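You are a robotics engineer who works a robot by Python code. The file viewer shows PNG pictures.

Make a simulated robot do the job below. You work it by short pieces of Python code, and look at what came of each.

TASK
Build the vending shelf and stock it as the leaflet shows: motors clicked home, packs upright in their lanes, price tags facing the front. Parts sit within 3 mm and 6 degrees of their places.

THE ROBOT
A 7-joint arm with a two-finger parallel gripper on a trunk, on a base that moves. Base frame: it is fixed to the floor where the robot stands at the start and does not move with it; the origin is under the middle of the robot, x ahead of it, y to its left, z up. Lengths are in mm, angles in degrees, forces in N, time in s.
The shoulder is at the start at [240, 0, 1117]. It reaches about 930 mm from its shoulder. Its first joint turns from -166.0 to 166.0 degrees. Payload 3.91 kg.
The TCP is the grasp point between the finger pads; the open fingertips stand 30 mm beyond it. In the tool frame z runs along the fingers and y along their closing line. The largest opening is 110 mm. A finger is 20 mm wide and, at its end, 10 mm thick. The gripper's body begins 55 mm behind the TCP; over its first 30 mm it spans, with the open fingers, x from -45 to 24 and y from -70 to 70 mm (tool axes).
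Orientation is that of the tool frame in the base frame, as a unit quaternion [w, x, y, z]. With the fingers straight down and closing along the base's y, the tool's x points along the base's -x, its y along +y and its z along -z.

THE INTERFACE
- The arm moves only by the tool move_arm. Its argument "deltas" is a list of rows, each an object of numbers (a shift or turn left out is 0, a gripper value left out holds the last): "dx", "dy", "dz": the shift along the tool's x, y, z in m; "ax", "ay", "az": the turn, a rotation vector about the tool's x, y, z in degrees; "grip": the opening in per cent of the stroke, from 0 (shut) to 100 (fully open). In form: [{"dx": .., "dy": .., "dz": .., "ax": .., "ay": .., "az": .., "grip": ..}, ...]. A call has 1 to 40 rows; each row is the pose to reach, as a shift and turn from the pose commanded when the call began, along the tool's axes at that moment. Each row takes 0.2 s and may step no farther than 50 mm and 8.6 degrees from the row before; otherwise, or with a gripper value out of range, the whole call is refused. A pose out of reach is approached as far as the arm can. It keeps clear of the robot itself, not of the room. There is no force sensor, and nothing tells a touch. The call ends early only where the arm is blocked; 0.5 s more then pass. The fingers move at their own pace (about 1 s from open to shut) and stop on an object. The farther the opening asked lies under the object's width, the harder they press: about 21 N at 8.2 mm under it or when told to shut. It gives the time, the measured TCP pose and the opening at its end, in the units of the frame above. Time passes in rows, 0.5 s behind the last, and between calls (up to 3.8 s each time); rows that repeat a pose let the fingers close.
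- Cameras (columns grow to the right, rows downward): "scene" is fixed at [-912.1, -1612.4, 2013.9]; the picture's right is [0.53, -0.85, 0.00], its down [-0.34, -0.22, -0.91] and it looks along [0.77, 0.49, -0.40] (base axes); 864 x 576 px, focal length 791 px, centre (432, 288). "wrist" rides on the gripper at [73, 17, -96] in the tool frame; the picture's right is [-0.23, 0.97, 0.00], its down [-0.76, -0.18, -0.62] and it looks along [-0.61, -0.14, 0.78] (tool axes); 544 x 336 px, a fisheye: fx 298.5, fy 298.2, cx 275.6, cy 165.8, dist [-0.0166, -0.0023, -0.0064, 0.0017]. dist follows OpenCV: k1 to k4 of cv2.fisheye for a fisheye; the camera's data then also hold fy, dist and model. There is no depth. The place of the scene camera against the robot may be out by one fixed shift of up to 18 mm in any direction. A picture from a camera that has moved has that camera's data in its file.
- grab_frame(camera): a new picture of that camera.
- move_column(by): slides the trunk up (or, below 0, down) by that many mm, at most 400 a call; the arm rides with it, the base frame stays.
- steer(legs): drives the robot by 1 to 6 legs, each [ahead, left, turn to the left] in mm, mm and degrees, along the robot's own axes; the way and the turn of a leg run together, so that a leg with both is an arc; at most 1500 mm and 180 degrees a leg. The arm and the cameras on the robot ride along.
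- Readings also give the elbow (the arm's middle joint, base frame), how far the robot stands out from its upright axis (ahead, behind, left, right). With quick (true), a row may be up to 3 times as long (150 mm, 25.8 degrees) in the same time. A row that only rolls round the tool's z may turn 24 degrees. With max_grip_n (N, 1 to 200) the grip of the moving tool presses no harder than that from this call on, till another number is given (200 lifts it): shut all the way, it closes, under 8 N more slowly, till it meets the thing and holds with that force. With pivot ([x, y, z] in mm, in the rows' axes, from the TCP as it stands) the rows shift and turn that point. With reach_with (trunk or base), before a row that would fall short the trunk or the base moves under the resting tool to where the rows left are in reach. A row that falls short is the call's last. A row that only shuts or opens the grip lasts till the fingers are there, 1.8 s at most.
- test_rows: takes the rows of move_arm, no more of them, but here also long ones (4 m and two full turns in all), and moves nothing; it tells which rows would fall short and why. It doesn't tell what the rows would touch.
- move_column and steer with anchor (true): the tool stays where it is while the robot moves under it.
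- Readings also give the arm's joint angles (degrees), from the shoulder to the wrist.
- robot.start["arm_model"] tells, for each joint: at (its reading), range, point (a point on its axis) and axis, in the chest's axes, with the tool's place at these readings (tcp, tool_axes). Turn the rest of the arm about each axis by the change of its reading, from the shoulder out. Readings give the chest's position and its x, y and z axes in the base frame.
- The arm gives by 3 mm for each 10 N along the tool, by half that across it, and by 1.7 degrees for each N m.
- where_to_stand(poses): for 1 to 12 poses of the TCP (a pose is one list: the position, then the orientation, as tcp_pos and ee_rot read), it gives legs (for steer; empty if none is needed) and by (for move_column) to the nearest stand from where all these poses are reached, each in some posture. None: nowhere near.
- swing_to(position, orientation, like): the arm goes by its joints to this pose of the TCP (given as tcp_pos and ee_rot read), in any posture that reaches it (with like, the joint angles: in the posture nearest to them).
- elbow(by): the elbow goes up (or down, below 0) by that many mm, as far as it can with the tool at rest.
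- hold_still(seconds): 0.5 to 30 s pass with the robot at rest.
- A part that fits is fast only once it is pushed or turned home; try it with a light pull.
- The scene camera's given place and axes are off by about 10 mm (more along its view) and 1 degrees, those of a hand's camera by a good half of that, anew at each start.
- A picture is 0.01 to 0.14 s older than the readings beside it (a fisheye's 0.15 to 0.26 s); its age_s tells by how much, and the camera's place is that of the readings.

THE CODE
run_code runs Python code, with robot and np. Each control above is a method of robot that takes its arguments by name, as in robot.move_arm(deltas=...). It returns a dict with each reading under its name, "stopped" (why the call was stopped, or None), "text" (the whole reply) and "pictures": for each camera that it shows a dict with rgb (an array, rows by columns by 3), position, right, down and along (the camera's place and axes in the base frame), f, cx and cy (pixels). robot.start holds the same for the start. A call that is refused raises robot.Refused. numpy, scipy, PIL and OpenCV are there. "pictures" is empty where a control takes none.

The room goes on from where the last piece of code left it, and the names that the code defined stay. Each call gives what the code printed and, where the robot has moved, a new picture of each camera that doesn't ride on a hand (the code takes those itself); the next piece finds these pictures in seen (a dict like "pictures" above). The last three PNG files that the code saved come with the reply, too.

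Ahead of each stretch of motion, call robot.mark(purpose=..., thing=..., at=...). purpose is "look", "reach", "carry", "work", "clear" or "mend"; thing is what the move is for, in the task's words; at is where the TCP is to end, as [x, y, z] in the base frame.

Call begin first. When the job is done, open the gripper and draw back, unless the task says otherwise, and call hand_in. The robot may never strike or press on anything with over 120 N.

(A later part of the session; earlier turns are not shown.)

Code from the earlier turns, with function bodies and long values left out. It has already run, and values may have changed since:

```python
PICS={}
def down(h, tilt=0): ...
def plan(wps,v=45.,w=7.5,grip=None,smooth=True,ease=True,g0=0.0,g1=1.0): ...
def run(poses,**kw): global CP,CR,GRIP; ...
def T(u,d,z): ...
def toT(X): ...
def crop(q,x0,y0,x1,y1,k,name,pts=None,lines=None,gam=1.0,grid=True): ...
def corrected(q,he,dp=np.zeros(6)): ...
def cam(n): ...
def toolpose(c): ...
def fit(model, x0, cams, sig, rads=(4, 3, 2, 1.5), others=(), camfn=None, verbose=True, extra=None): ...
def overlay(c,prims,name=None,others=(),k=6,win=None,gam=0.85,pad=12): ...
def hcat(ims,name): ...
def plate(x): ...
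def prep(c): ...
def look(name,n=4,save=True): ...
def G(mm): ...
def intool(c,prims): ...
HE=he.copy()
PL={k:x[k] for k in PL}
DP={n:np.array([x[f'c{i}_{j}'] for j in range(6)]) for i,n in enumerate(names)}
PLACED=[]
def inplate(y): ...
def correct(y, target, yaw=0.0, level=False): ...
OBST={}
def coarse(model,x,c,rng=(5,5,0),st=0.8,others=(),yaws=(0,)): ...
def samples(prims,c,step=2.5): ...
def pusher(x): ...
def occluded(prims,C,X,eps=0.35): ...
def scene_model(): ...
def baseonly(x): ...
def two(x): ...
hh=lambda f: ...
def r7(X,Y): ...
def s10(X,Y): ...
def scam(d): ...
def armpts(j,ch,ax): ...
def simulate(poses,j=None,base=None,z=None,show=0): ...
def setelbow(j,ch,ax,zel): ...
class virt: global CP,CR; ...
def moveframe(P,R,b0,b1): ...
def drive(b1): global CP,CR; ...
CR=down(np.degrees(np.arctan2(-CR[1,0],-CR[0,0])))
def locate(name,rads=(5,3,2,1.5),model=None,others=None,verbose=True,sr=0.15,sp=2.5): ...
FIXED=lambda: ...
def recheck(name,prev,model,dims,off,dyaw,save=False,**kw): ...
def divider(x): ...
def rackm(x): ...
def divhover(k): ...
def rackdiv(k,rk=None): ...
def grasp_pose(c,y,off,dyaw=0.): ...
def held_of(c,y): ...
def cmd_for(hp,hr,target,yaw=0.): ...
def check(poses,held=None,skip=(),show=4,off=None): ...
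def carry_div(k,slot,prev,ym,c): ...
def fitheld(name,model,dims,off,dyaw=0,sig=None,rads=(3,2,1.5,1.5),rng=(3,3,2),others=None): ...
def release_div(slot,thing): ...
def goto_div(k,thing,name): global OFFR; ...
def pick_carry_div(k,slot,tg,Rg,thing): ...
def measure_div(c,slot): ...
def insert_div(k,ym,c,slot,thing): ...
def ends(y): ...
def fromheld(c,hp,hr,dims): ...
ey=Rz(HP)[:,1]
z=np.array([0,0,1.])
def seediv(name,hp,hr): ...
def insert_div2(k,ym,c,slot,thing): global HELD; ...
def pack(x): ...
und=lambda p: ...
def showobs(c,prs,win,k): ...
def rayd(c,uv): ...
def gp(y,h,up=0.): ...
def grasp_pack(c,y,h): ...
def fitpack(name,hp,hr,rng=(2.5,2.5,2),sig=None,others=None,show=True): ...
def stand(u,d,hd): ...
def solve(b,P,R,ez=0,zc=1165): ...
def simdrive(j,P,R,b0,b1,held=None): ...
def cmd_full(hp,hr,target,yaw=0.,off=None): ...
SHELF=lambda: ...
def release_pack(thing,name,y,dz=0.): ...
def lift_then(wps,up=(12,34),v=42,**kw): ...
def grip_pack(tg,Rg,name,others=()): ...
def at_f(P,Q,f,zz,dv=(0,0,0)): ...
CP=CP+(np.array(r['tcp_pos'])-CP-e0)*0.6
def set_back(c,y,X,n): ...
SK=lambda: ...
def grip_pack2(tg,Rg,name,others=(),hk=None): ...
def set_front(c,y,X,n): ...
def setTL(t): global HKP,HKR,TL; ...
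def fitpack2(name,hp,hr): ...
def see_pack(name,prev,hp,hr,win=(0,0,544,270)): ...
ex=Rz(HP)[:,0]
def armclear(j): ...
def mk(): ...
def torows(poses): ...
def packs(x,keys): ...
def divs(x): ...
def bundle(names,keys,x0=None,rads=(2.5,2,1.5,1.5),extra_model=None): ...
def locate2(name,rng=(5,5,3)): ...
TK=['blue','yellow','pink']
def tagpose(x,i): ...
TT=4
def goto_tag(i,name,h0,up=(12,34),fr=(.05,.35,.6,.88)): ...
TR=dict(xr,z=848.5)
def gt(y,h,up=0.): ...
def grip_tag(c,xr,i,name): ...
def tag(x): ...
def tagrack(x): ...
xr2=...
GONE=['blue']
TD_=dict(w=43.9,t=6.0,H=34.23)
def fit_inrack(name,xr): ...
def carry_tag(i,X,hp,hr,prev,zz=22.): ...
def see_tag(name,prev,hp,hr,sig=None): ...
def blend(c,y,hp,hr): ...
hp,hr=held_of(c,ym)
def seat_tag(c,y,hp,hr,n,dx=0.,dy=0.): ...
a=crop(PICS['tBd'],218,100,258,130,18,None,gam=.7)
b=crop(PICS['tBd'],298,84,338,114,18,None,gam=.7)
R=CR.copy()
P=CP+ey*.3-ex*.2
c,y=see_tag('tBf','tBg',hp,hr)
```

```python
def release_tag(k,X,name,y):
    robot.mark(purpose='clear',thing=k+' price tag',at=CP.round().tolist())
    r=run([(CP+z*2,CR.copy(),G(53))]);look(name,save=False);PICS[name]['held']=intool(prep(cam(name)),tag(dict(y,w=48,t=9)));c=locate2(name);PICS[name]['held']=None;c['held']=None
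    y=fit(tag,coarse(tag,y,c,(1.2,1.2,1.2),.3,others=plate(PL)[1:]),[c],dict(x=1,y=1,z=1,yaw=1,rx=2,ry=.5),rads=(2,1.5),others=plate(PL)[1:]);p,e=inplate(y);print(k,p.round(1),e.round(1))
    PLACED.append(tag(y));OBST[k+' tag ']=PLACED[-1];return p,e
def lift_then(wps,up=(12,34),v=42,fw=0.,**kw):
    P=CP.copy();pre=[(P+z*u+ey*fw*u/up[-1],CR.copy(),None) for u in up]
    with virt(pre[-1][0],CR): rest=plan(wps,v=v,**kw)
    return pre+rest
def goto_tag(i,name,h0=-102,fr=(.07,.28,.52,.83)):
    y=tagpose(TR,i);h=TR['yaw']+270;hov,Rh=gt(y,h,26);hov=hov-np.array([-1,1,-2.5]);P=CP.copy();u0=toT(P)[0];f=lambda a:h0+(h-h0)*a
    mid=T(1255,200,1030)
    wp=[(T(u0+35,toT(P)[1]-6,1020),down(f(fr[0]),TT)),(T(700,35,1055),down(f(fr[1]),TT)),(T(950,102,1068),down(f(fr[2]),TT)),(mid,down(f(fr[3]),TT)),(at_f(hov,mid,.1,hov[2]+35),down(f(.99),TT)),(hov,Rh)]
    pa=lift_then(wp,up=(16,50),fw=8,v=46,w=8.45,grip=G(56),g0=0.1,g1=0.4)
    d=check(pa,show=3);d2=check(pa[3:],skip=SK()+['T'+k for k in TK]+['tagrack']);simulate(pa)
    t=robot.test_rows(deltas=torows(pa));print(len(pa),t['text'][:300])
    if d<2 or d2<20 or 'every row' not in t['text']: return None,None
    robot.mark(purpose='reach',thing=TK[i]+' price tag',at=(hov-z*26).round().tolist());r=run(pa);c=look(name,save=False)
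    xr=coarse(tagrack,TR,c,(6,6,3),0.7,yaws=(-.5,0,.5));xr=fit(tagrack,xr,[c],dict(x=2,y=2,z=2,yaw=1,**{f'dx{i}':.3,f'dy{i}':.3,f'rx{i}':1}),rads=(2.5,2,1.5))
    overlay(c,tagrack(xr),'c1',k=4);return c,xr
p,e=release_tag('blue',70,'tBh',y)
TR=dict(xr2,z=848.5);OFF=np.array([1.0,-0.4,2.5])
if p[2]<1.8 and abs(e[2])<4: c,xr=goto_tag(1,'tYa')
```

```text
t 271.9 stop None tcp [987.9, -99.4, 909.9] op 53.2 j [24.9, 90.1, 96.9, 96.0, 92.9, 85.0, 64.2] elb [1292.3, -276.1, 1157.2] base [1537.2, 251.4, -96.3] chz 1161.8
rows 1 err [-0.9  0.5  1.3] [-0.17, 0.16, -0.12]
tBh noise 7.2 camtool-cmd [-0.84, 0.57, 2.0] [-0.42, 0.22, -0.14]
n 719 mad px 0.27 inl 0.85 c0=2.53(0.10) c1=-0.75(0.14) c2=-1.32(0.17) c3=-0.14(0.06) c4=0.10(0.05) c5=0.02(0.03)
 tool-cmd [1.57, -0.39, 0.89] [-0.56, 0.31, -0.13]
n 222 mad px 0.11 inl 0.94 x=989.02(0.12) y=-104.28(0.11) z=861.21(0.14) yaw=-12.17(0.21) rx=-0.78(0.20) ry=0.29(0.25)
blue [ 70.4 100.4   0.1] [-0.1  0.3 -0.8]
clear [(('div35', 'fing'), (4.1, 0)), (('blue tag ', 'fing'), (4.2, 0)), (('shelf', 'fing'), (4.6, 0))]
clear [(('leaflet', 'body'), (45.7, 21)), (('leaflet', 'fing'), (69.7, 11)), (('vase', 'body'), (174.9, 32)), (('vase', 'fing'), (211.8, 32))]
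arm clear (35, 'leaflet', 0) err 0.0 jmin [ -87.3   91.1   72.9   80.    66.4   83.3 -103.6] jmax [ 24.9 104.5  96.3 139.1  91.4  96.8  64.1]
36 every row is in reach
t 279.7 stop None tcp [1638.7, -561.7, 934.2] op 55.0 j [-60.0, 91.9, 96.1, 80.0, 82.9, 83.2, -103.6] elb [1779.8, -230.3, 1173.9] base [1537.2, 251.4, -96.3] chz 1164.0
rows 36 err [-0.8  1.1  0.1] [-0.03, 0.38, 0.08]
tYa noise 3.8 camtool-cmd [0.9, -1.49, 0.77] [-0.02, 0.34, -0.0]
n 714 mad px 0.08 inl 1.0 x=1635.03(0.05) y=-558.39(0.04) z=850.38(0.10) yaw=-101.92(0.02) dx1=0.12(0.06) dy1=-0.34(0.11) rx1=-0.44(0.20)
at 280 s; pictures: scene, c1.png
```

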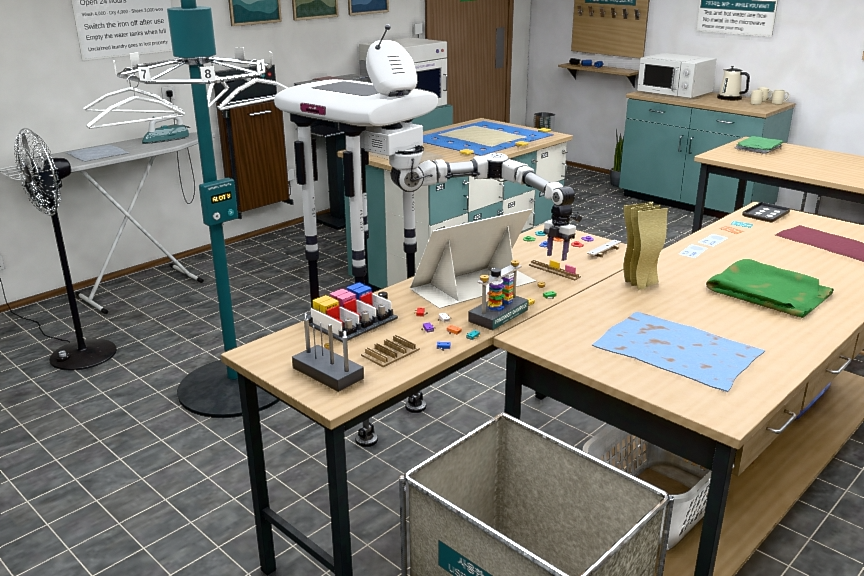

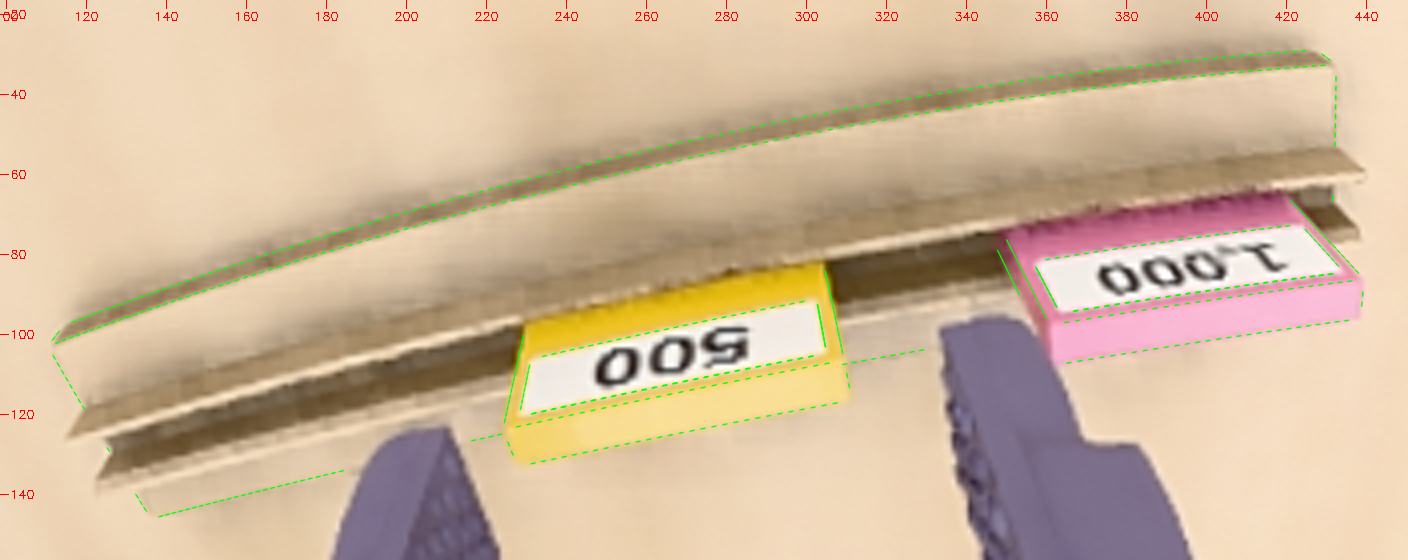

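```python
def grip_tag(c,xr,i,name):
    y=tagpose(xr,i);P,R=toolpose(c);Pn,Rn=gt(y,y['yaw']+270);E=R@CR.T;tg,Rg=CP+(Pn-P),E.T@Rn;print('move',tg-CP)
    r=run([(tg+z*19,Rg,None),(tg+z*8,Rg,None),(tg,Rg,G(53)),(tg,Rg,G(34))]);c=look(name,save=False)
    GONE.append(TK[i]);OBST.pop('T'+TK[i],None);return (r,)+fit_inrack(name,xr)
r,hp,hr=grip_tag(c,xr,1,'tYb')
OFF=np.array([2.5,-1.0,2.5]);pa,tg,d,d2=carry_tag(1,-70,hp,hr,'tYb',zz=22.5);print(len(pa))
t=robot.test_rows(deltas=torows(pa));print(t['text'][:300])
if d>3 and d2>20 and 'every row' in t['text'] and 41<r['opening']<45:
    robot.mark(purpose='carry',thing='yellow price tag',at=(tg-z*22).round().tolist());r=run(pa);c,y=see_tag('tYc','tYb',hp,hr)
```

```text
move [  0.2   4.6 -27.4]
t 281.1 stop None tcp [1639.8, -557.6, 905.6] op 43.4 j [-60.7, 89.9, 98.0, 81.1, 84.8, 80.8, -104.1] elb [1779.7, -224.4, 1159.7] base [1537.2, 251.4, -96.3] chz 1164.0
rows 4 err [ 0.1  0.6 -1.1] [-0.31, 0.52, -0.02]
tYb noise 6.8 camtool-cmd [1.36, -1.4, -0.35] [-0.26, 0.77, 0.0]
n 620 mad px 0.11 inl 0.97 x=1635.53(0.05) y=-559.47(0.03) z=850.01(0.08) yaw=-101.85(0.01)
n 192 mad px 0.12 inl 0.98 x=1635.26(0.15) y=-558.55(0.20) z=856.94(0.25) yaw=-101.75(0.32) rx=-0.82(0.21) ry=-0.10(0.38)
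 in tool frame [-2.14, -0.11, 49.77]
clear [(('div-35', 'fing'), (4.9, 35)), (('div-105', 'fing'), (5.4, 35)), (('yellow pack (front row)', 'fing'), (5.8, 35)), (('shelf', 'held'), (6.8, 35))]
clear [(('leaflet', 'body'), (46.3, 10)), (('leaflet', 'held'), (72.9, 24)), (('leaflet', 'fing'), (73.3, 21)), (('vase', 'body'), (180.2, 0))]
arm clear (66, 'leaflet', 0) err 0.0 jmin [ -87.4   90.    73.3   58.8   67.    82.  -104.2] jmax [ 48.4 103.2  97.5 139.3  90.8  96.1  78.9]
37
every row is in reach
t 289.0 stop None tcp [848.1, -69.3, 930.9] op 43.4 j [48.3, 90.6, 95.6, 59.1, 90.4, 86.0, 78.7] elb [1196.1, -169.4, 1164.7] base [1537.2, 251.4, -96.3] chz 1161.8
rows 37 err [-2.3 -1.2  0.3] [-0.21, 0.42, -0.14]
tYc noise 2.5 camtool-cmd [-1.35, -2.05, 1.44] [-0.07, 0.47, -0.09]
n 972 mad px 0.26 inl 0.84 c0=2.39(0.14) c1=0.55(0.12) c2=-0.56(0.08) c3=-0.08(0.04) c4=-0.38(0.04) c5=0.07(0.03)
 tool-cmd [1.67, -1.66, 0.77] [-0.15, 0.08, -0.03]
rigid [[-70.74, 100.24, 20.78], [-0.28, 0.05, -0.17]]
n 232 mad px 0.19 inl 0.91 x=850.61(0.12) y=-75.60(0.12) z=881.90(0.22) yaw=-12.80(0.18) rx=-1.53(0.12) ry=0.47(0.21)
 in tool frame [-2.78, -0.33, 49.78]
 in plate [-70.97, 99.6, 20.81] [-0.75, 0.47, -1.53]
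at 289 s; pictures: scene, c1.png
```

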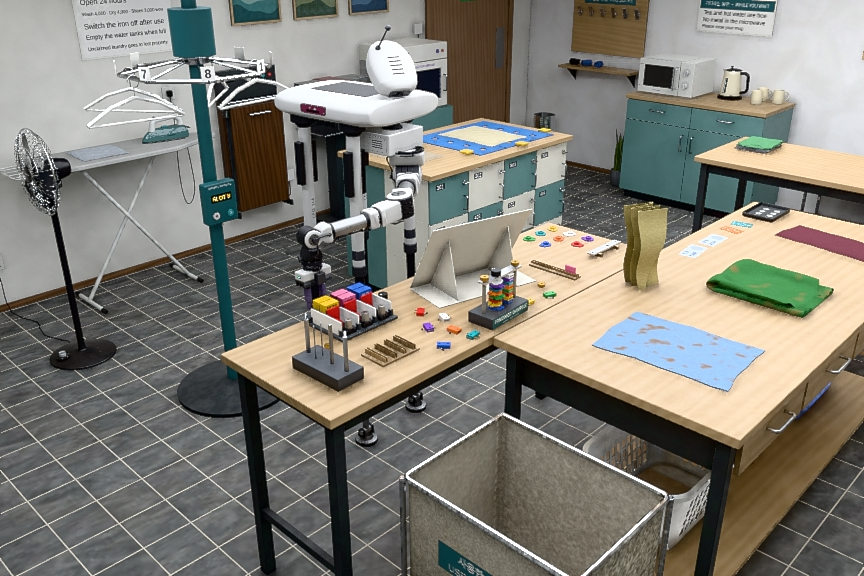

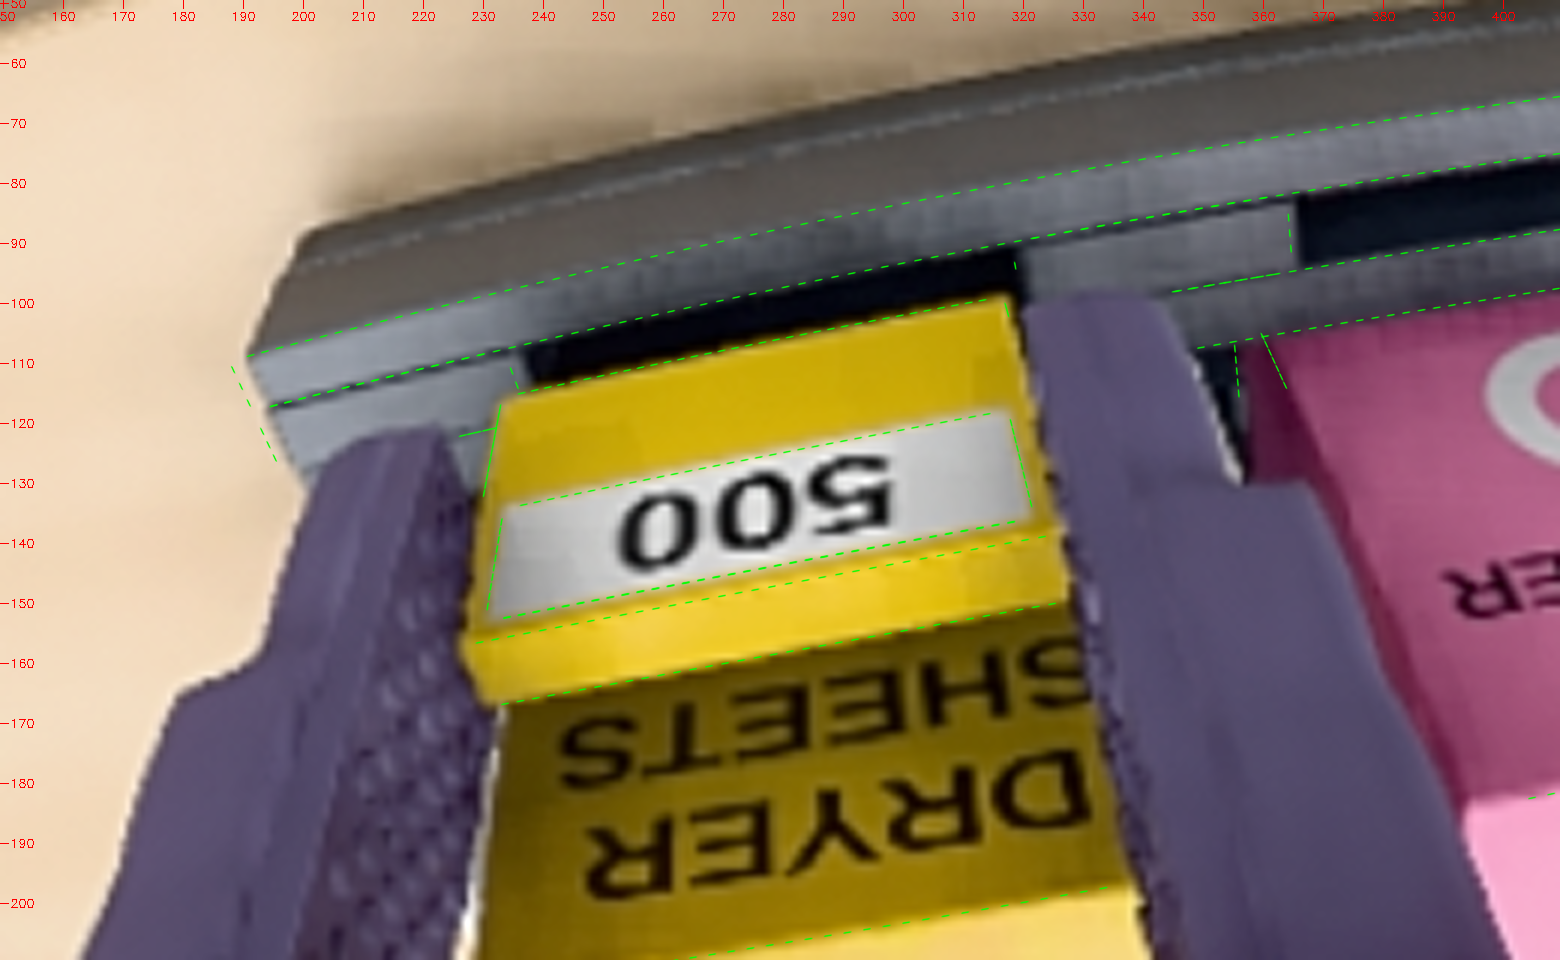

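```python
def rail_locate(name,hp,hr):
    base=prep(dict(PICS[name]));d=DP[name];x0={f'c{j}':float(d[j]) for j in range(6)};sig=dict(c0=1.5,c1=1.0,c2=.3,c3=.02,c4=.02,c5=.1)
    cf=lambda x,i:corrected(base,HE,np.array([x[f'c{j}'] for j in range(6)]));pl=plate(PL)
    x=fit(lambda x:pl[1:7],x0,[base],sig,rads=(2.5,2,1.5),camfn=cf,others=sum(PLACED[:10],[])+sum([p for p in PLACED[10:16]],[]),verbose=False)
    c=prep(cf(x,0));y=fromheld(c,hp,hr,TD_);print(name,[a.round(2).tolist() for a in inplate(y)]);return c,y
hb,hbr=fit_inrack('tBb',xr2) if False else (np.array([-1.49,-0.04,50.14]),None)
cb=prep(cam('tBf'));hbr=hr
for n in('tBd','tBe','tBg','tBf'): rail_locate(n,hb,hbr)
c,y=rail_locate('tYc',hp,hr);overlay(c,plate(PL)+tag(y),'c1',k=6,win=(150,50,410,180),others=sum(PLACED,[]))
```

```text
tBd [[69.4, 101.23, 18.46], [0.65, 0.03, 0.7]]
tBe [[69.9, 101.82, 15.25], [0.62, 0.24, 0.66]]
tBg [[70.59, 99.92, 10.57], [0.59, 0.27, 0.57]]
tBf [[70.42, 100.34, 0.87], [0.62, 0.33, 0.57]]
tYc [[-71.56, 100.36, 21.17], [-0.18, 0.05, -0.17]]
at 289 s; pictures: c1.png
```

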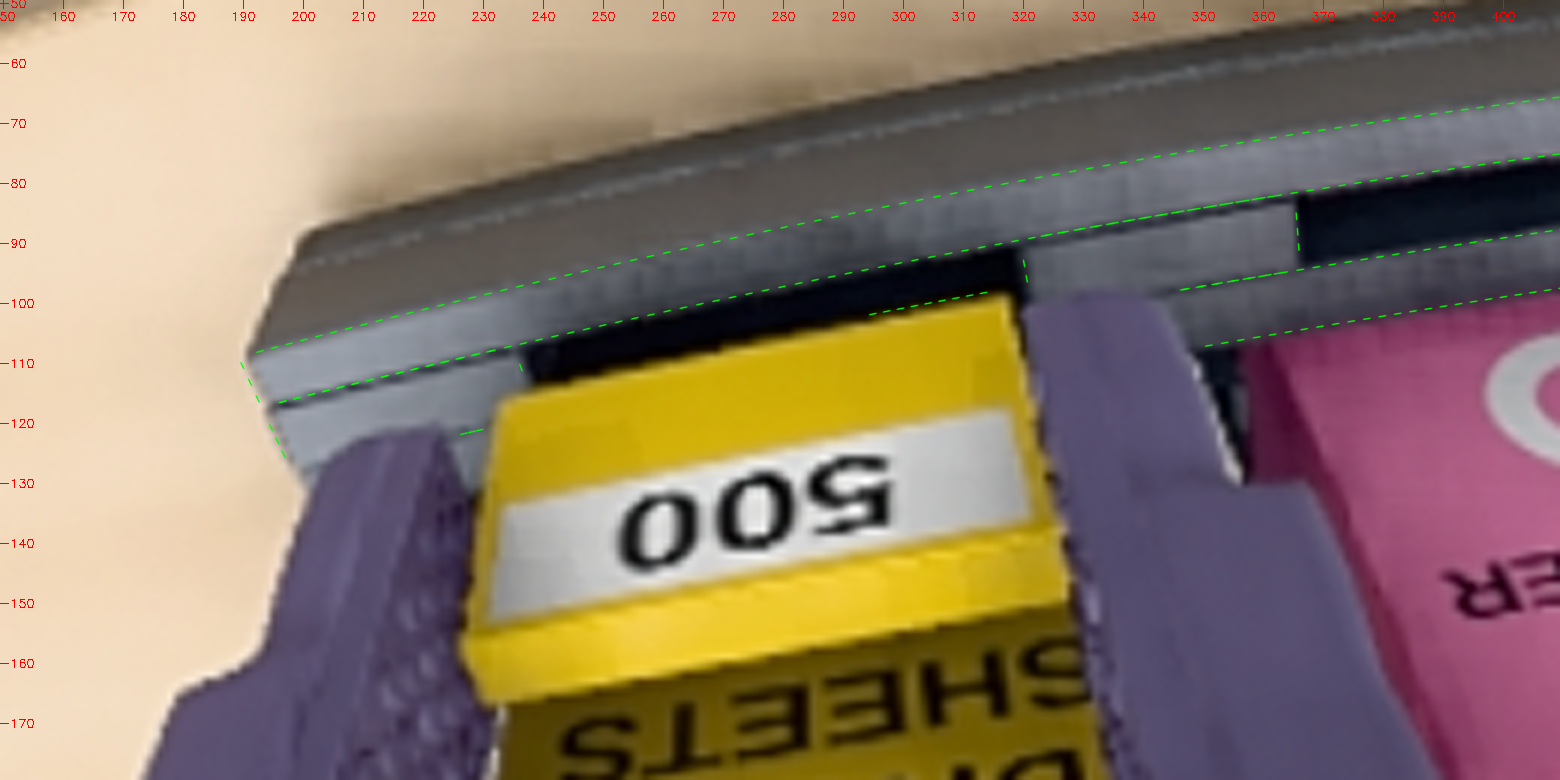

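```python
def step_tag(y,X,name,prev,hp,hr,zz=18.0):
    P1,R1=correct(y,(X+.35,100.45,zz),yaw=0.2);r=run([(CP+(P1-CP)*[1,1,.5],R1,None),(P1,R1,None)])
    see_tag(name,prev,hp,hr);return rail_locate(name,hp,hr)
c,y=step_tag(y,-70,'tYd','tYc',hp,hr)
```

```text
t 289.6 stop None tcp [850.8, -69.6, 929.7] op 43.4 j [47.9, 90.4, 95.7, 59.8, 90.5, 85.9, 77.9] elb [1196.6, -169.1, 1164.4] base [1537.2, 251.4, -96.3] chz 1161.8
rows 2 err [-1.5 -1.2  2.2] [-0.12, 0.51, 0.06]
tYd noise 1.0 camtool-cmd [-0.03, -1.25, 1.97] [-0.25, 0.52, 0.12]
n 927 mad px 0.23 inl 0.86 c0=1.38(0.13) c1=-2.09(0.12) c2=-0.88(0.07) c3=0.05(0.04) c4=-0.29(0.03) c5=0.13(0.03)
 tool-cmd [1.9, -3.34, 0.87] [-0.21, 0.23, 0.24]
rigid [[-68.35, 98.64, 17.72], [0.37, 0.19, -0.25]]
n 228 mad px 0.19 inl 0.88 x=852.57(0.12) y=-77.68(0.12) z=878.80(0.22) yaw=-12.17(0.19) rx=-1.56(0.12) ry=0.70(0.22)
 in tool frame [-2.81, -0.38, 49.83]
 in plate [-68.61, 97.97, 17.71] [-0.12, 0.7, -1.56]
tYd [[-69.4, 98.9, 18.33], [0.48, 0.19, -0.25]]
at 290 s; pictures: scene, c1.png
```

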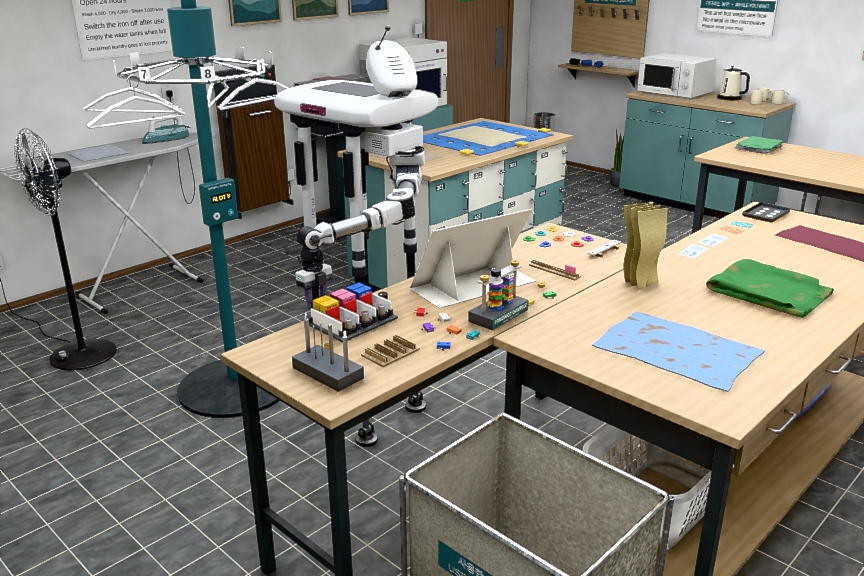

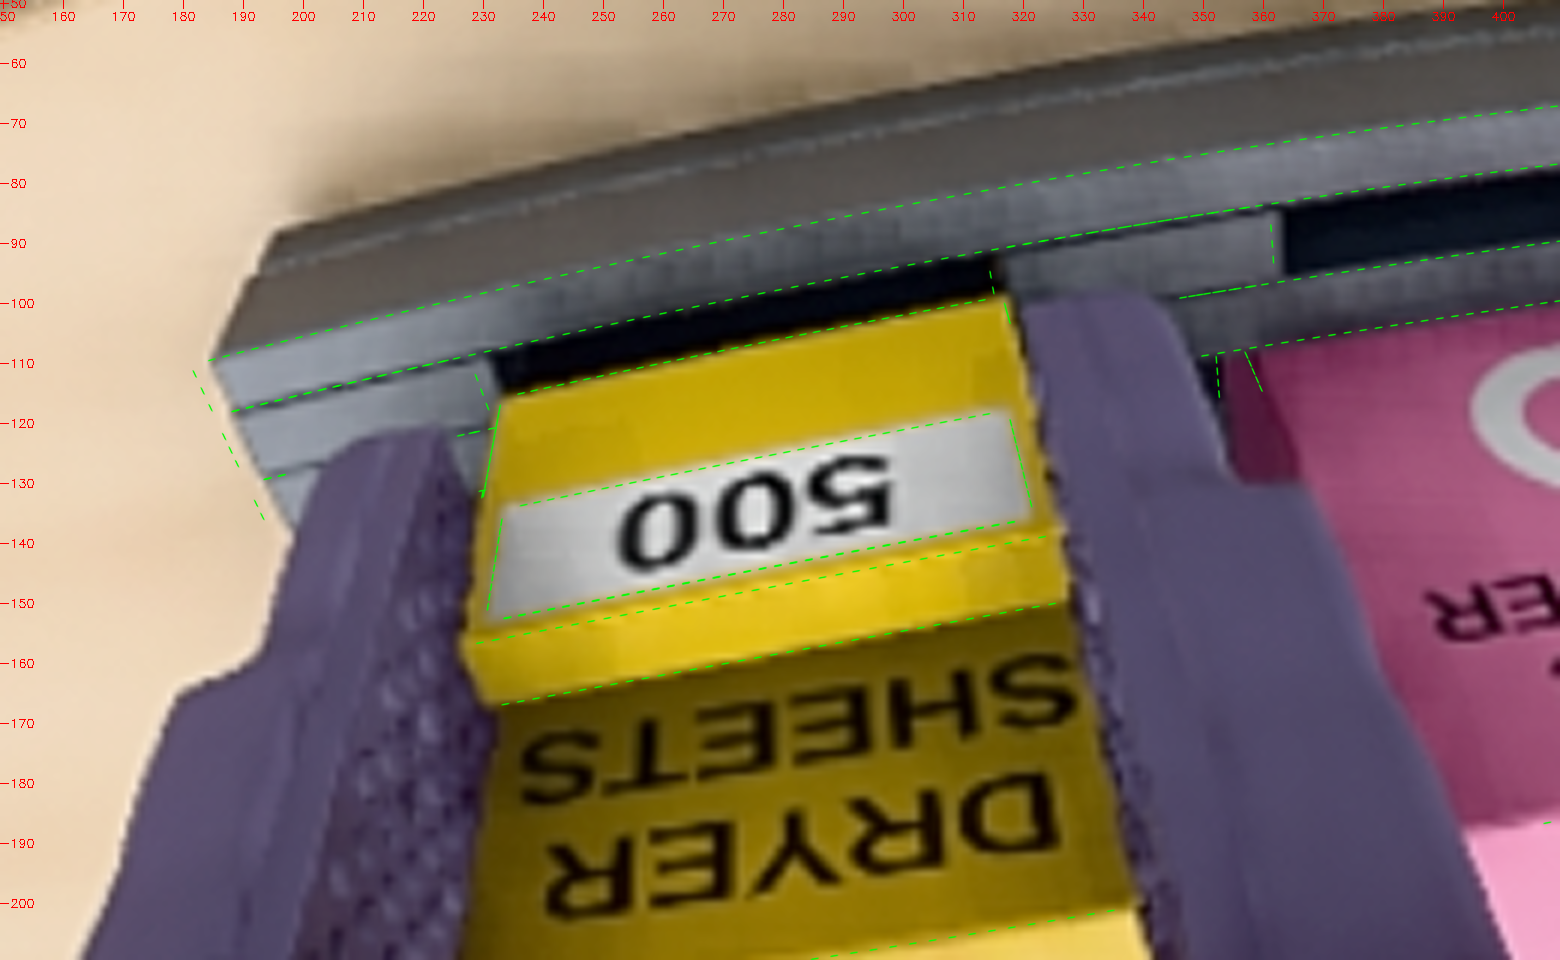

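```python
def slide_in(y,X,name,prev,hp,hr,xc=0.05):
    p,e=inplate(y);dx=X+xc-p[0];dy=100.5-p[1];z0=p[2];P=CP.copy();R=CR.copy();s=np.sign(dy)
    rows=[(dx,dy*.6,16.4),(dx,dy,14.8),(dx,dy+s*.5,13.6),(dx,dy+s*.2,11.5)]
    robot.mark(purpose='work',thing=TK_+' price tag',at=(CP-z*z0).round().tolist())
    r=run([(P+ex*a+ey*b_+z*(h-z0),R,None) for a,b_,h in rows]);see_tag(name,prev,hp,hr);return rail_locate(name,hp,hr)
def press_tag(y,name,prev,hp,hr):
    p,e=inplate(y);P=CP.copy();R=CR.copy();r=run([(P-z*p[2]*.45,R,None),(P-z*p[2]*.9,R,None),(P-z*(p[2]+2),R,None)]);return see_tag(name,prev,hp,hr)
TK_='yellow';c,y=slide_in(y,-70,'tYe','tYd',hp,hr)
if inplate(y)[0][2]<13.8: c,y=press_tag(y,'tYf','tYe',hp,hr)
```

```text
t 290.8 stop None tcp [850.9, -69.2, 921.3] op 43.4 j [47.9, 90.0, 96.1, 60.1, 91.0, 85.3, 77.5] elb [1196.8, -169.1, 1159.0] base [1537.1, 251.4, -96.3] chz 1161.8
rows 4 err [-1.2 -2.6  0.7] [-0.46, 0.39, 0.22]
tYe noise 8.1 camtool-cmd [0.33, -1.18, 1.12] [-0.42, 0.54, -0.09]
n 790 mad px 0.26 inl 0.87 c0=1.92(0.14) c1=-2.10(0.13) c2=0.90(0.08) c3=-0.00(0.05) c4=-0.24(0.04) c5=0.22(0.03)
 tool-cmd [2.85, -3.41, 1.9] [-0.43, 0.3, 0.13]
rigid [[-67.99, 100.38, 11.95], [0.25, 0.21, -0.48]]
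n 195 mad px 0.11 inl 0.94 x=853.60(0.13) y=-75.41(0.13) z=872.80(0.22) yaw=-11.95(0.19) rx=-0.24(0.21) ry=0.32(0.22)
 in tool frame [-2.09, -0.21, 50.01]
 in plate [-68.09, 100.4, 11.71] [0.1, 0.32, -0.24]
tYe [[-68.96, 100.64, 12.45], [0.32, 0.21, -0.49]]
t 291.6 stop None tcp [851.0, -67.2, 910.3] op 43.4 j [48.5, 89.1, 96.7, 59.2, 91.5, 84.6, 77.8] elb [1194.4, -166.4, 1151.1] base [1537.2, 251.4, -96.3] chz 1162.0
rows 3 err [-1.1 -0.6  4.1] [-0.55, 0.31, 0.07]
tYf noise 2.2 camtool-cmd [-0.61, -2.73, 5.54] [-0.7, 0.39, -0.07]
n 622 mad px 0.23 inl 0.85 c0=2.46(0.18) c1=0.10(0.14) c2=-1.18(0.15) c3=0.08(0.07) c4=-0.05(0.05) c5=0.21(0.04)
 tool-cmd [2.17, -2.63, 4.23] [-0.62, 0.34, 0.13]
rigid [[-68.81, 100.83, -0.15], [0.26, 0.2, -0.68]]
n 190 mad px 0.11 inl 0.97 x=852.73(0.17) y=-75.26(0.14) z=860.46(0.23) yaw=-12.06(0.27) rx=-0.82(0.22) ry=0.40(0.33)
 in tool frame [-2.56, -0.27, 50.28]
 in plate [-68.97, 100.37, -0.63] [-0.01, 0.4, -0.82]
at 292 s; pictures: scene, c1.png
```

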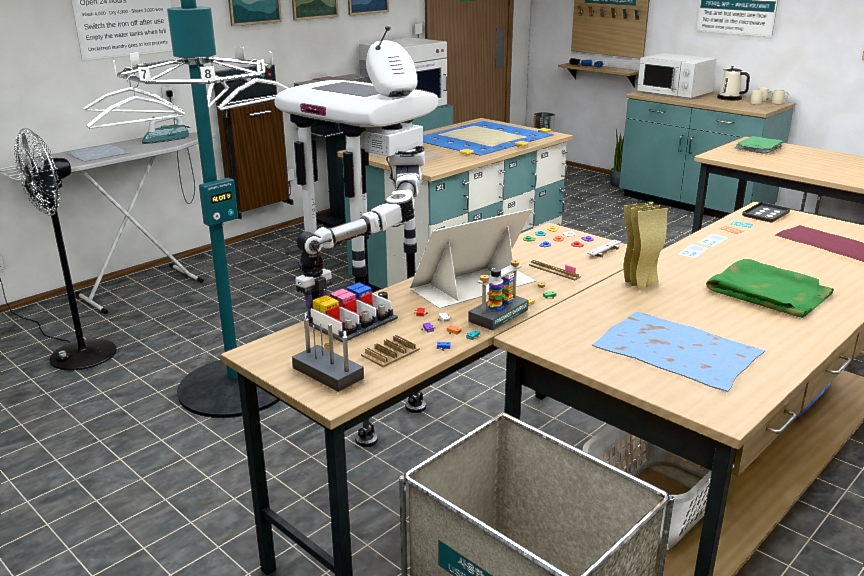

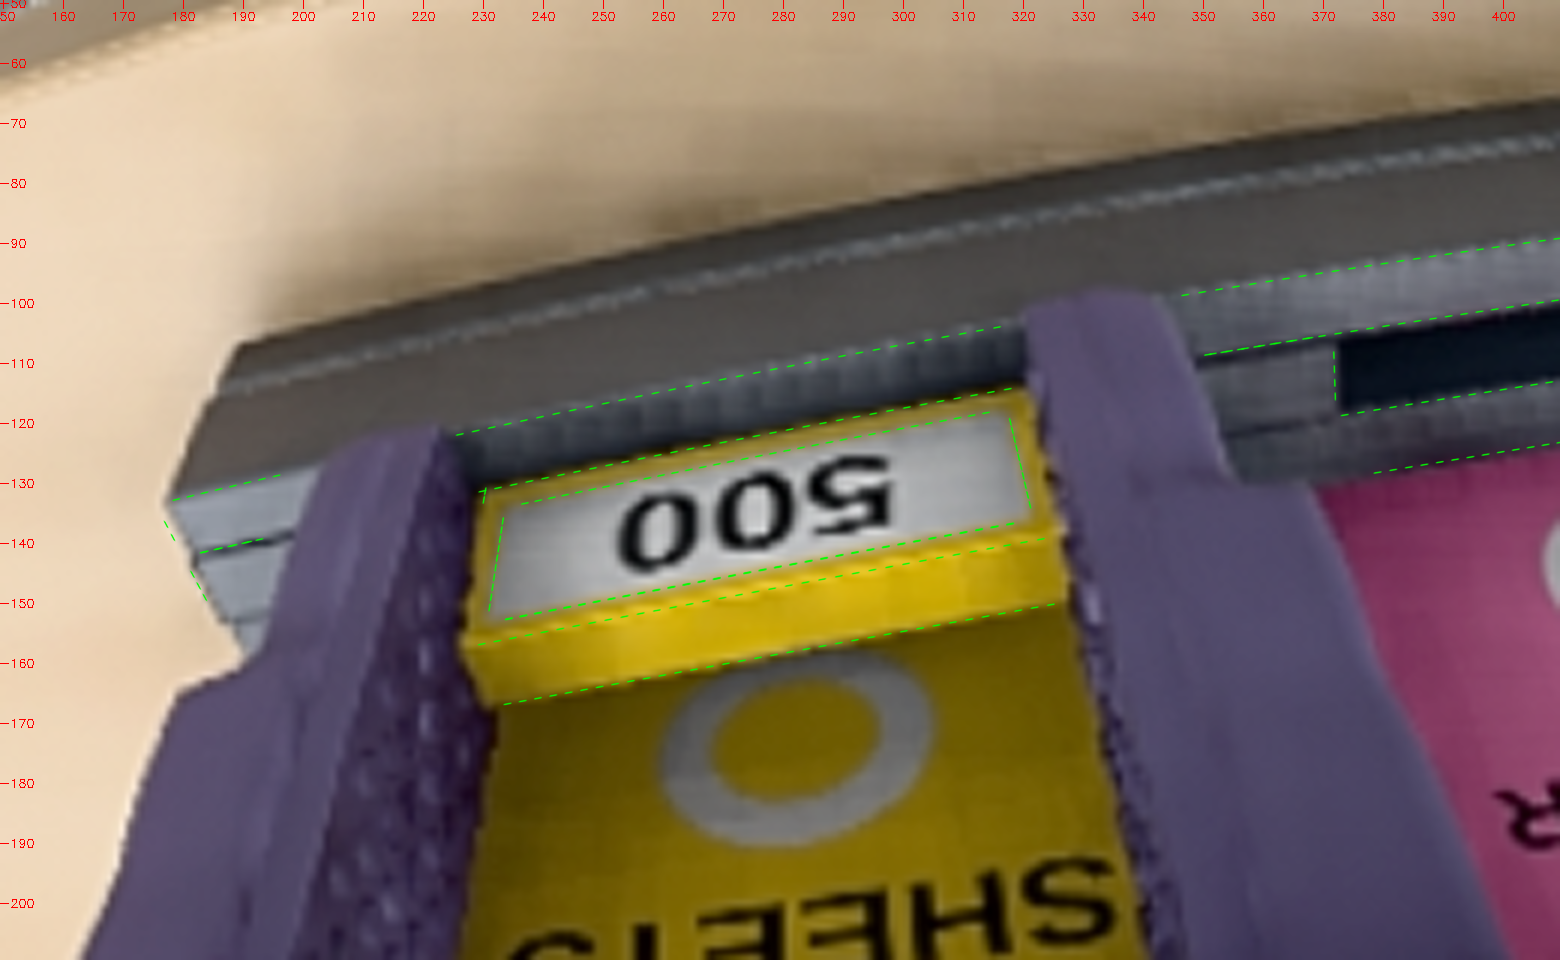

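```python
p,e=release_tag('yellow',-70,'tYh',y)
OFF=np.array([2.2,-2.6,2.0]);TR=dict(xr,z=848.5)
if p[2]<1.8 and abs(e[2])<4: c,xr=goto_tag(2,'tPa')
```

```text
t 292.4 stop None tcp [850.9, -67.3, 910.0] op 53.2 j [48.3, 89.0, 96.7, 59.6, 91.4, 84.3, 77.6] elb [1194.1, -163.6, 1153.7] base [1537.2, 251.4, -96.3] chz 1161.8
rows 1 err [-1.2 -0.7  1.8] [-0.2, 0.6, -0.03]
tYh noise 4.9 camtool-cmd [-0.15, -0.49, 0.91] [-0.25, 0.63, -0.12]
n 631 mad px 0.29 inl 0.85 c0=1.26(0.12) c1=1.24(0.10) c2=0.63(0.15) c3=-0.11(0.06) c4=-0.22(0.04) c5=0.09(0.03)
 tool-cmd [1.54, 0.54, 1.55] [-0.36, 0.41, -0.03]
n 226 mad px 0.12 inl 0.94 x=852.28(0.12) y=-74.03(0.11) z=861.87(0.14) yaw=-12.42(0.22) rx=-1.05(0.20) ry=0.21(0.25)
yellow [-69.7 101.5   0.8] [-0.4  0.2 -1. ]
clear [(('yellow tag ', 'fing'), (3.6, 0)), (('shelf', 'fing'), (6.1, 0)), (('div-35', 'fing'), (6.1, 0))]
clear [(('leaflet', 'body'), (47.4, 22)), (('leaflet', 'fing'), (68.3, 12)), (('vase', 'body'), (106.7, 33)), (('vase', 'fing'), (143.6, 33))]
arm clear (80, 'leaflet', 36) err 0.0 jmin [-87.8  90.1  72.8  59.8  66.6  85.1 -96.1] jmax [ 48.3 104.   95.9 139.2  90.3  97.   77.6]
37 every row is in reach
t 300.3 stop None tcp [1626.5, -625.8, 933.8] op 56.3 j [-48.3, 90.2, 94.5, 61.1, 83.4, 85.3, -96.8] elb [1726.6, -274.9, 1159.4] base [1537.2, 251.4, -96.3] chz 1161.7
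rows 37 err [-0.6  3.1 -0.3] [-0.26, 0.29, 0.21]
tPa noise 7.1 camtool-cmd [0.55, 1.22, -1.46] [-0.21, 0.47, 0.05]
n 501 mad px 0.09 inl 0.99 x=1635.07(0.07) y=-559.18(0.12) z=848.62(0.18) yaw=-101.80(0.02) dx2=0.08(0.13) dy2=-0.39(0.11) rx2=-0.22(0.21)
at 300 s; pictures: scene, c1.png
```

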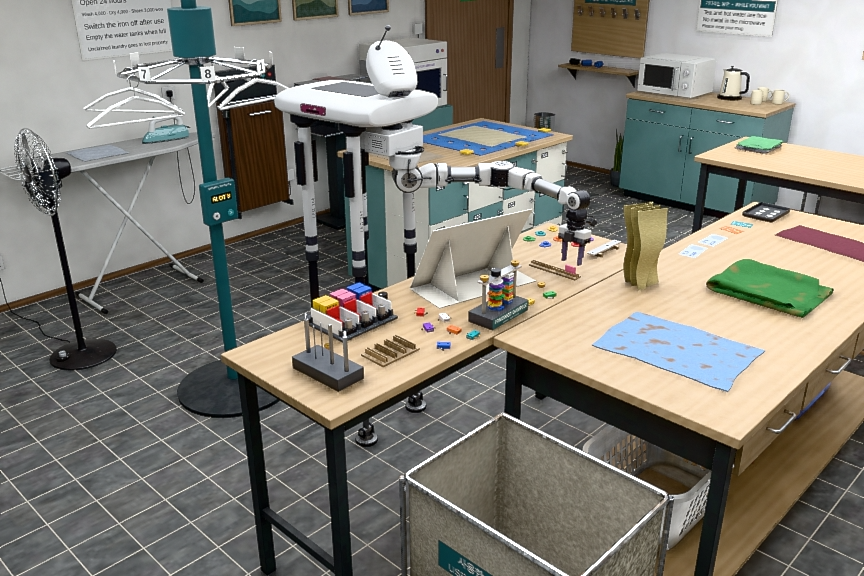

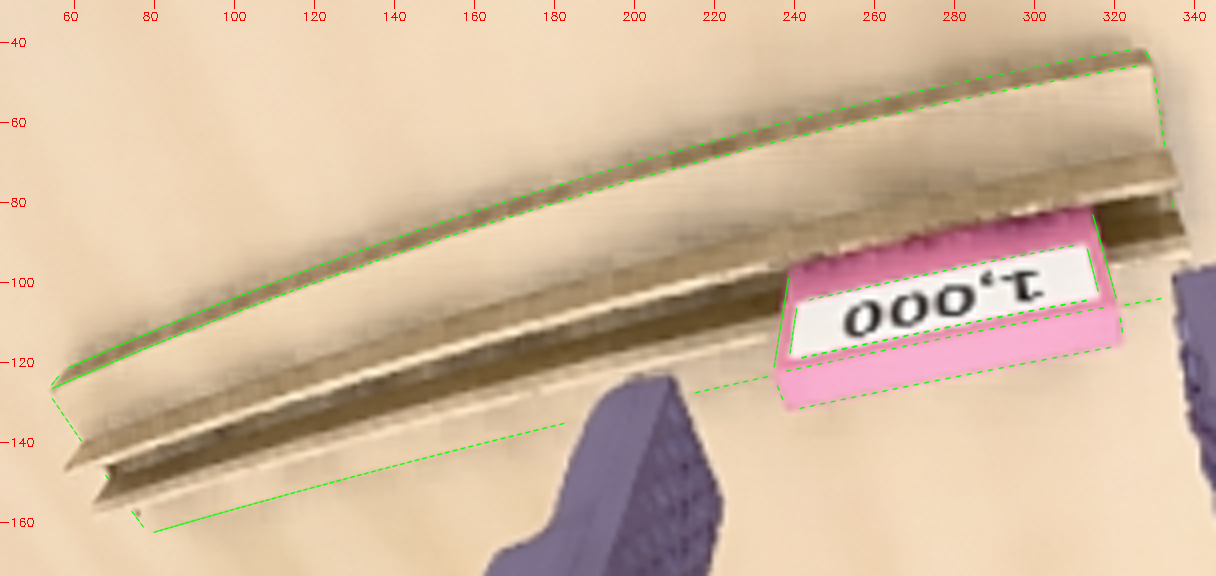

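```python
r,hp,hr=grip_tag(c,xr,2,'tPb')
OFF=np.array([1.5,-1.2,1.5]);pa,tg,d,d2=carry_tag(2,0,hp,hr,'tPb',zz=22.5);print(len(pa))
t=robot.test_rows(deltas=torows(pa));print(t['text'][:300])
if d>3 and d2>20 and 'every row' in t['text'] and 41<r['opening']<45:
    robot.mark(purpose='carry',thing='pink price tag',at=(tg-z*22).round().tolist());r=run(pa);c,y=see_tag('tPc','tPb',hp,hr);c,y=rail_locate('tPc',hp,hr)
```

```text
move [ -1.3  -0.9 -26.9]
t 301.8 stop None tcp [1625.7, -628.1, 905.6] op 42.9 j [-47.4, 88.2, 95.9, 59.8, 84.6, 83.5, -96.4] elb [1718.9, -278.5, 1145.4] base [1537.2, 251.4, -96.3] chz 1161.7
rows 4 err [-0.1  1.8 -1.6] [-0.28, 0.4, 0.13]
tPb noise 4.9 camtool-cmd [0.89, 0.78, -1.81] [-0.26, 0.51, -0.09]
n 322 mad px 0.1 inl 0.95 x=1634.88(0.09) y=-558.76(0.11) z=849.30(0.19) yaw=-101.91(0.02)
n 195 mad px 0.14 inl 0.96 x=1619.90(0.15) y=-627.71(0.19) z=856.54(0.25) yaw=-101.80(0.30) rx=-1.03(0.22) ry=-0.09(0.36)
 in tool frame [-3.49, 0.01, 49.24]
clear [(('div35', 'fing'), (6.1, 35)), (('div-35', 'fing'), (6.5, 35)), (('shelf', 'held'), (6.8, 35)), (('pink pack (front row)', 'fing'), (8.1, 35))]
clear [(('leaflet', 'body'), (49.2, 10)), (('leaflet', 'fing'), (72.1, 21)), (('leaflet', 'held'), (72.1, 24)), (('vase', 'body'), (108.8, 0))]
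arm clear (50, 'leaflet', 36) err 0.0 jmin [-88.   89.2  72.6  59.1  66.8  84.7 -96.4] jmax [ 35.2 102.8  95.6 139.2  91.8  97.3  70. ]
37
every row is in reach
t 309.6 stop None tcp [918.5, -81.3, 931.5] op 42.9 j [35.0, 90.6, 94.7, 81.2, 91.8, 86.2, 70.1] elb [1244.9, -235.2, 1165.6] base [1537.2, 251.4, -96.3] chz 1163.7
rows 37 err [-1.6  0.4  0.4] [-0.07, 0.3, -0.17]
tPc noise 4.2 camtool-cmd [0.85, -0.71, 0.85] [-0.08, 0.31, -0.3]
n 1172 mad px 0.31 inl 0.77 c0=1.83(0.13) c1=-0.05(0.10) c2=4.75(0.07) c3=-0.17(0.04) c4=-0.17(0.04) c5=0.16(0.02)
 tool-cmd [3.11, -1.09, 5.71] [-0.24, 0.14, -0.14]
rigid [[1.44, 101.42, 26.73], [-0.39, 0.08, -0.27]]
n 238 mad px 0.22 inl 0.91 x=921.39(0.13) y=-89.41(0.12) z=888.00(0.22) yaw=-12.96(0.19) rx=-1.66(0.12) ry=0.67(0.23)
 in tool frame [-4.05, -0.29, 49.1]
 in plate [1.13, 100.87, 26.91] [-0.91, 0.67, -1.66]
tPc [[1.16, 101.53, 27.03], [-0.25, 0.09, -0.27]]
at 310 s; pictures: scene, c1.png
```

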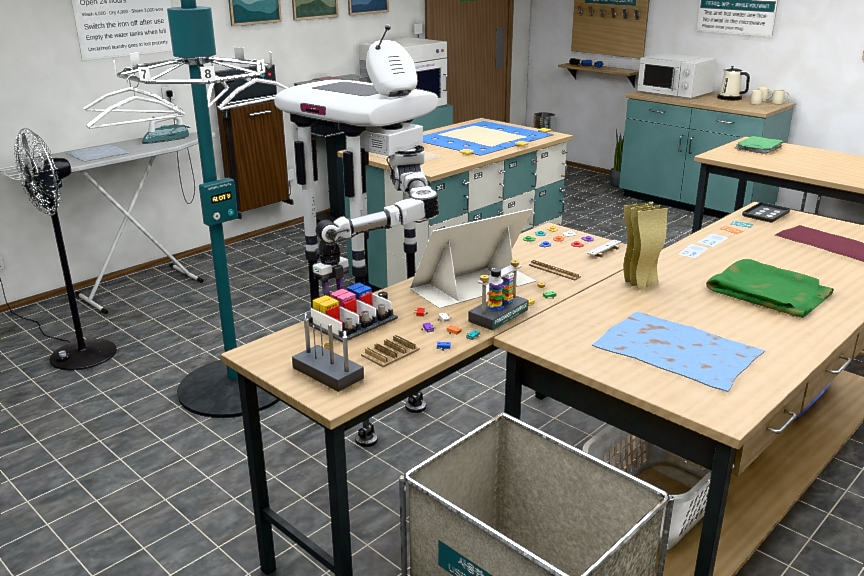

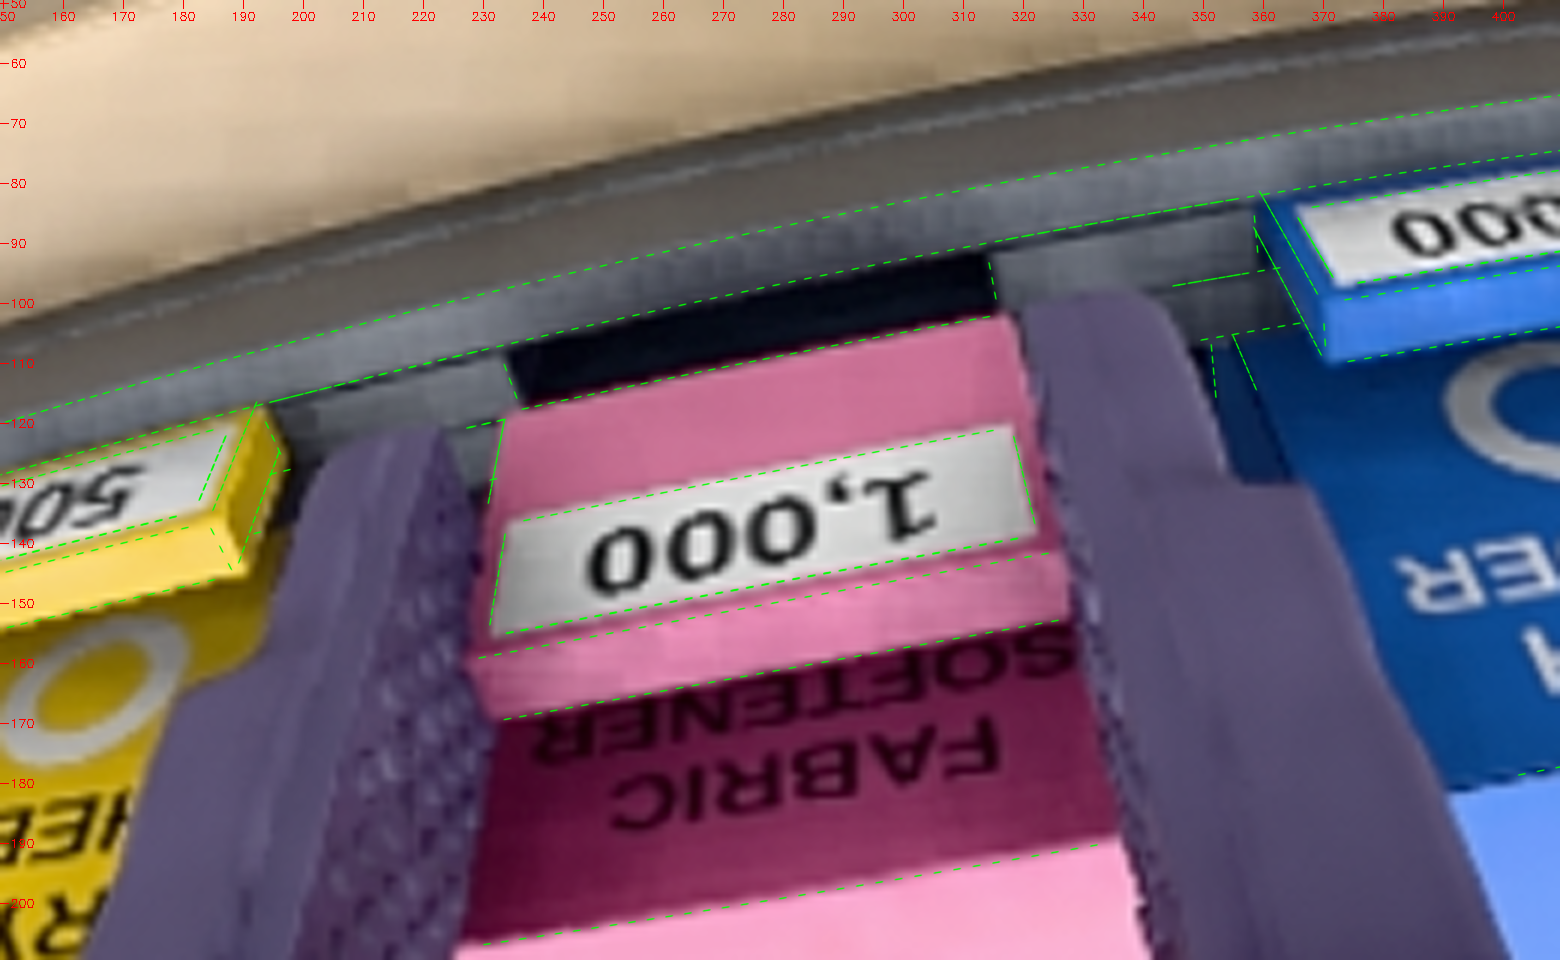

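```python
c,y=step_tag(y,0.1,'tPd','tPc',hp,hr,zz=19.)
```

```text
t 310.4 stop None tcp [918.7, -84.9, 924.2] op 42.9 j [35.2, 90.0, 95.2, 80.7, 92.3, 85.7, 69.5] elb [1243.1, -231.4, 1161.6] base [1537.2, 251.4, -96.3] chz 1163.7
rows 2 err [-0.5 -2.3  1.2] [-0.15, 0.24, 0.21]
tPd noise 5.7 camtool-cmd [1.79, -0.61, 1.18] [-0.18, 0.27, 0.06]
n 1042 mad px 0.24 inl 0.87 c0=-0.61(0.14) c1=0.76(0.11) c2=2.14(0.08) c3=-0.34(0.05) c4=-0.32(0.04) c5=0.30(0.03)
 tool-cmd [1.99, -0.49, 3.55] [-0.51, -0.05, 0.36]
rigid [[-0.23, 100.47, 16.58], [0.56, -0.15, -0.49]]
n 238 mad px 0.2 inl 0.84 x=919.47(0.13) y=-90.13(0.12) z=877.68(0.23) yaw=-12.06(0.20) rx=-1.77(0.12) ry=0.51(0.24)
 in tool frame [-4.19, -0.35, 49.27]
 in plate [-0.59, 99.77, 16.59] [-0.01, 0.51, -1.77]
tPd [[0.12, 100.32, 16.44], [0.67, -0.15, -0.49]]
at 310 s; pictures: scene, c1.png
```

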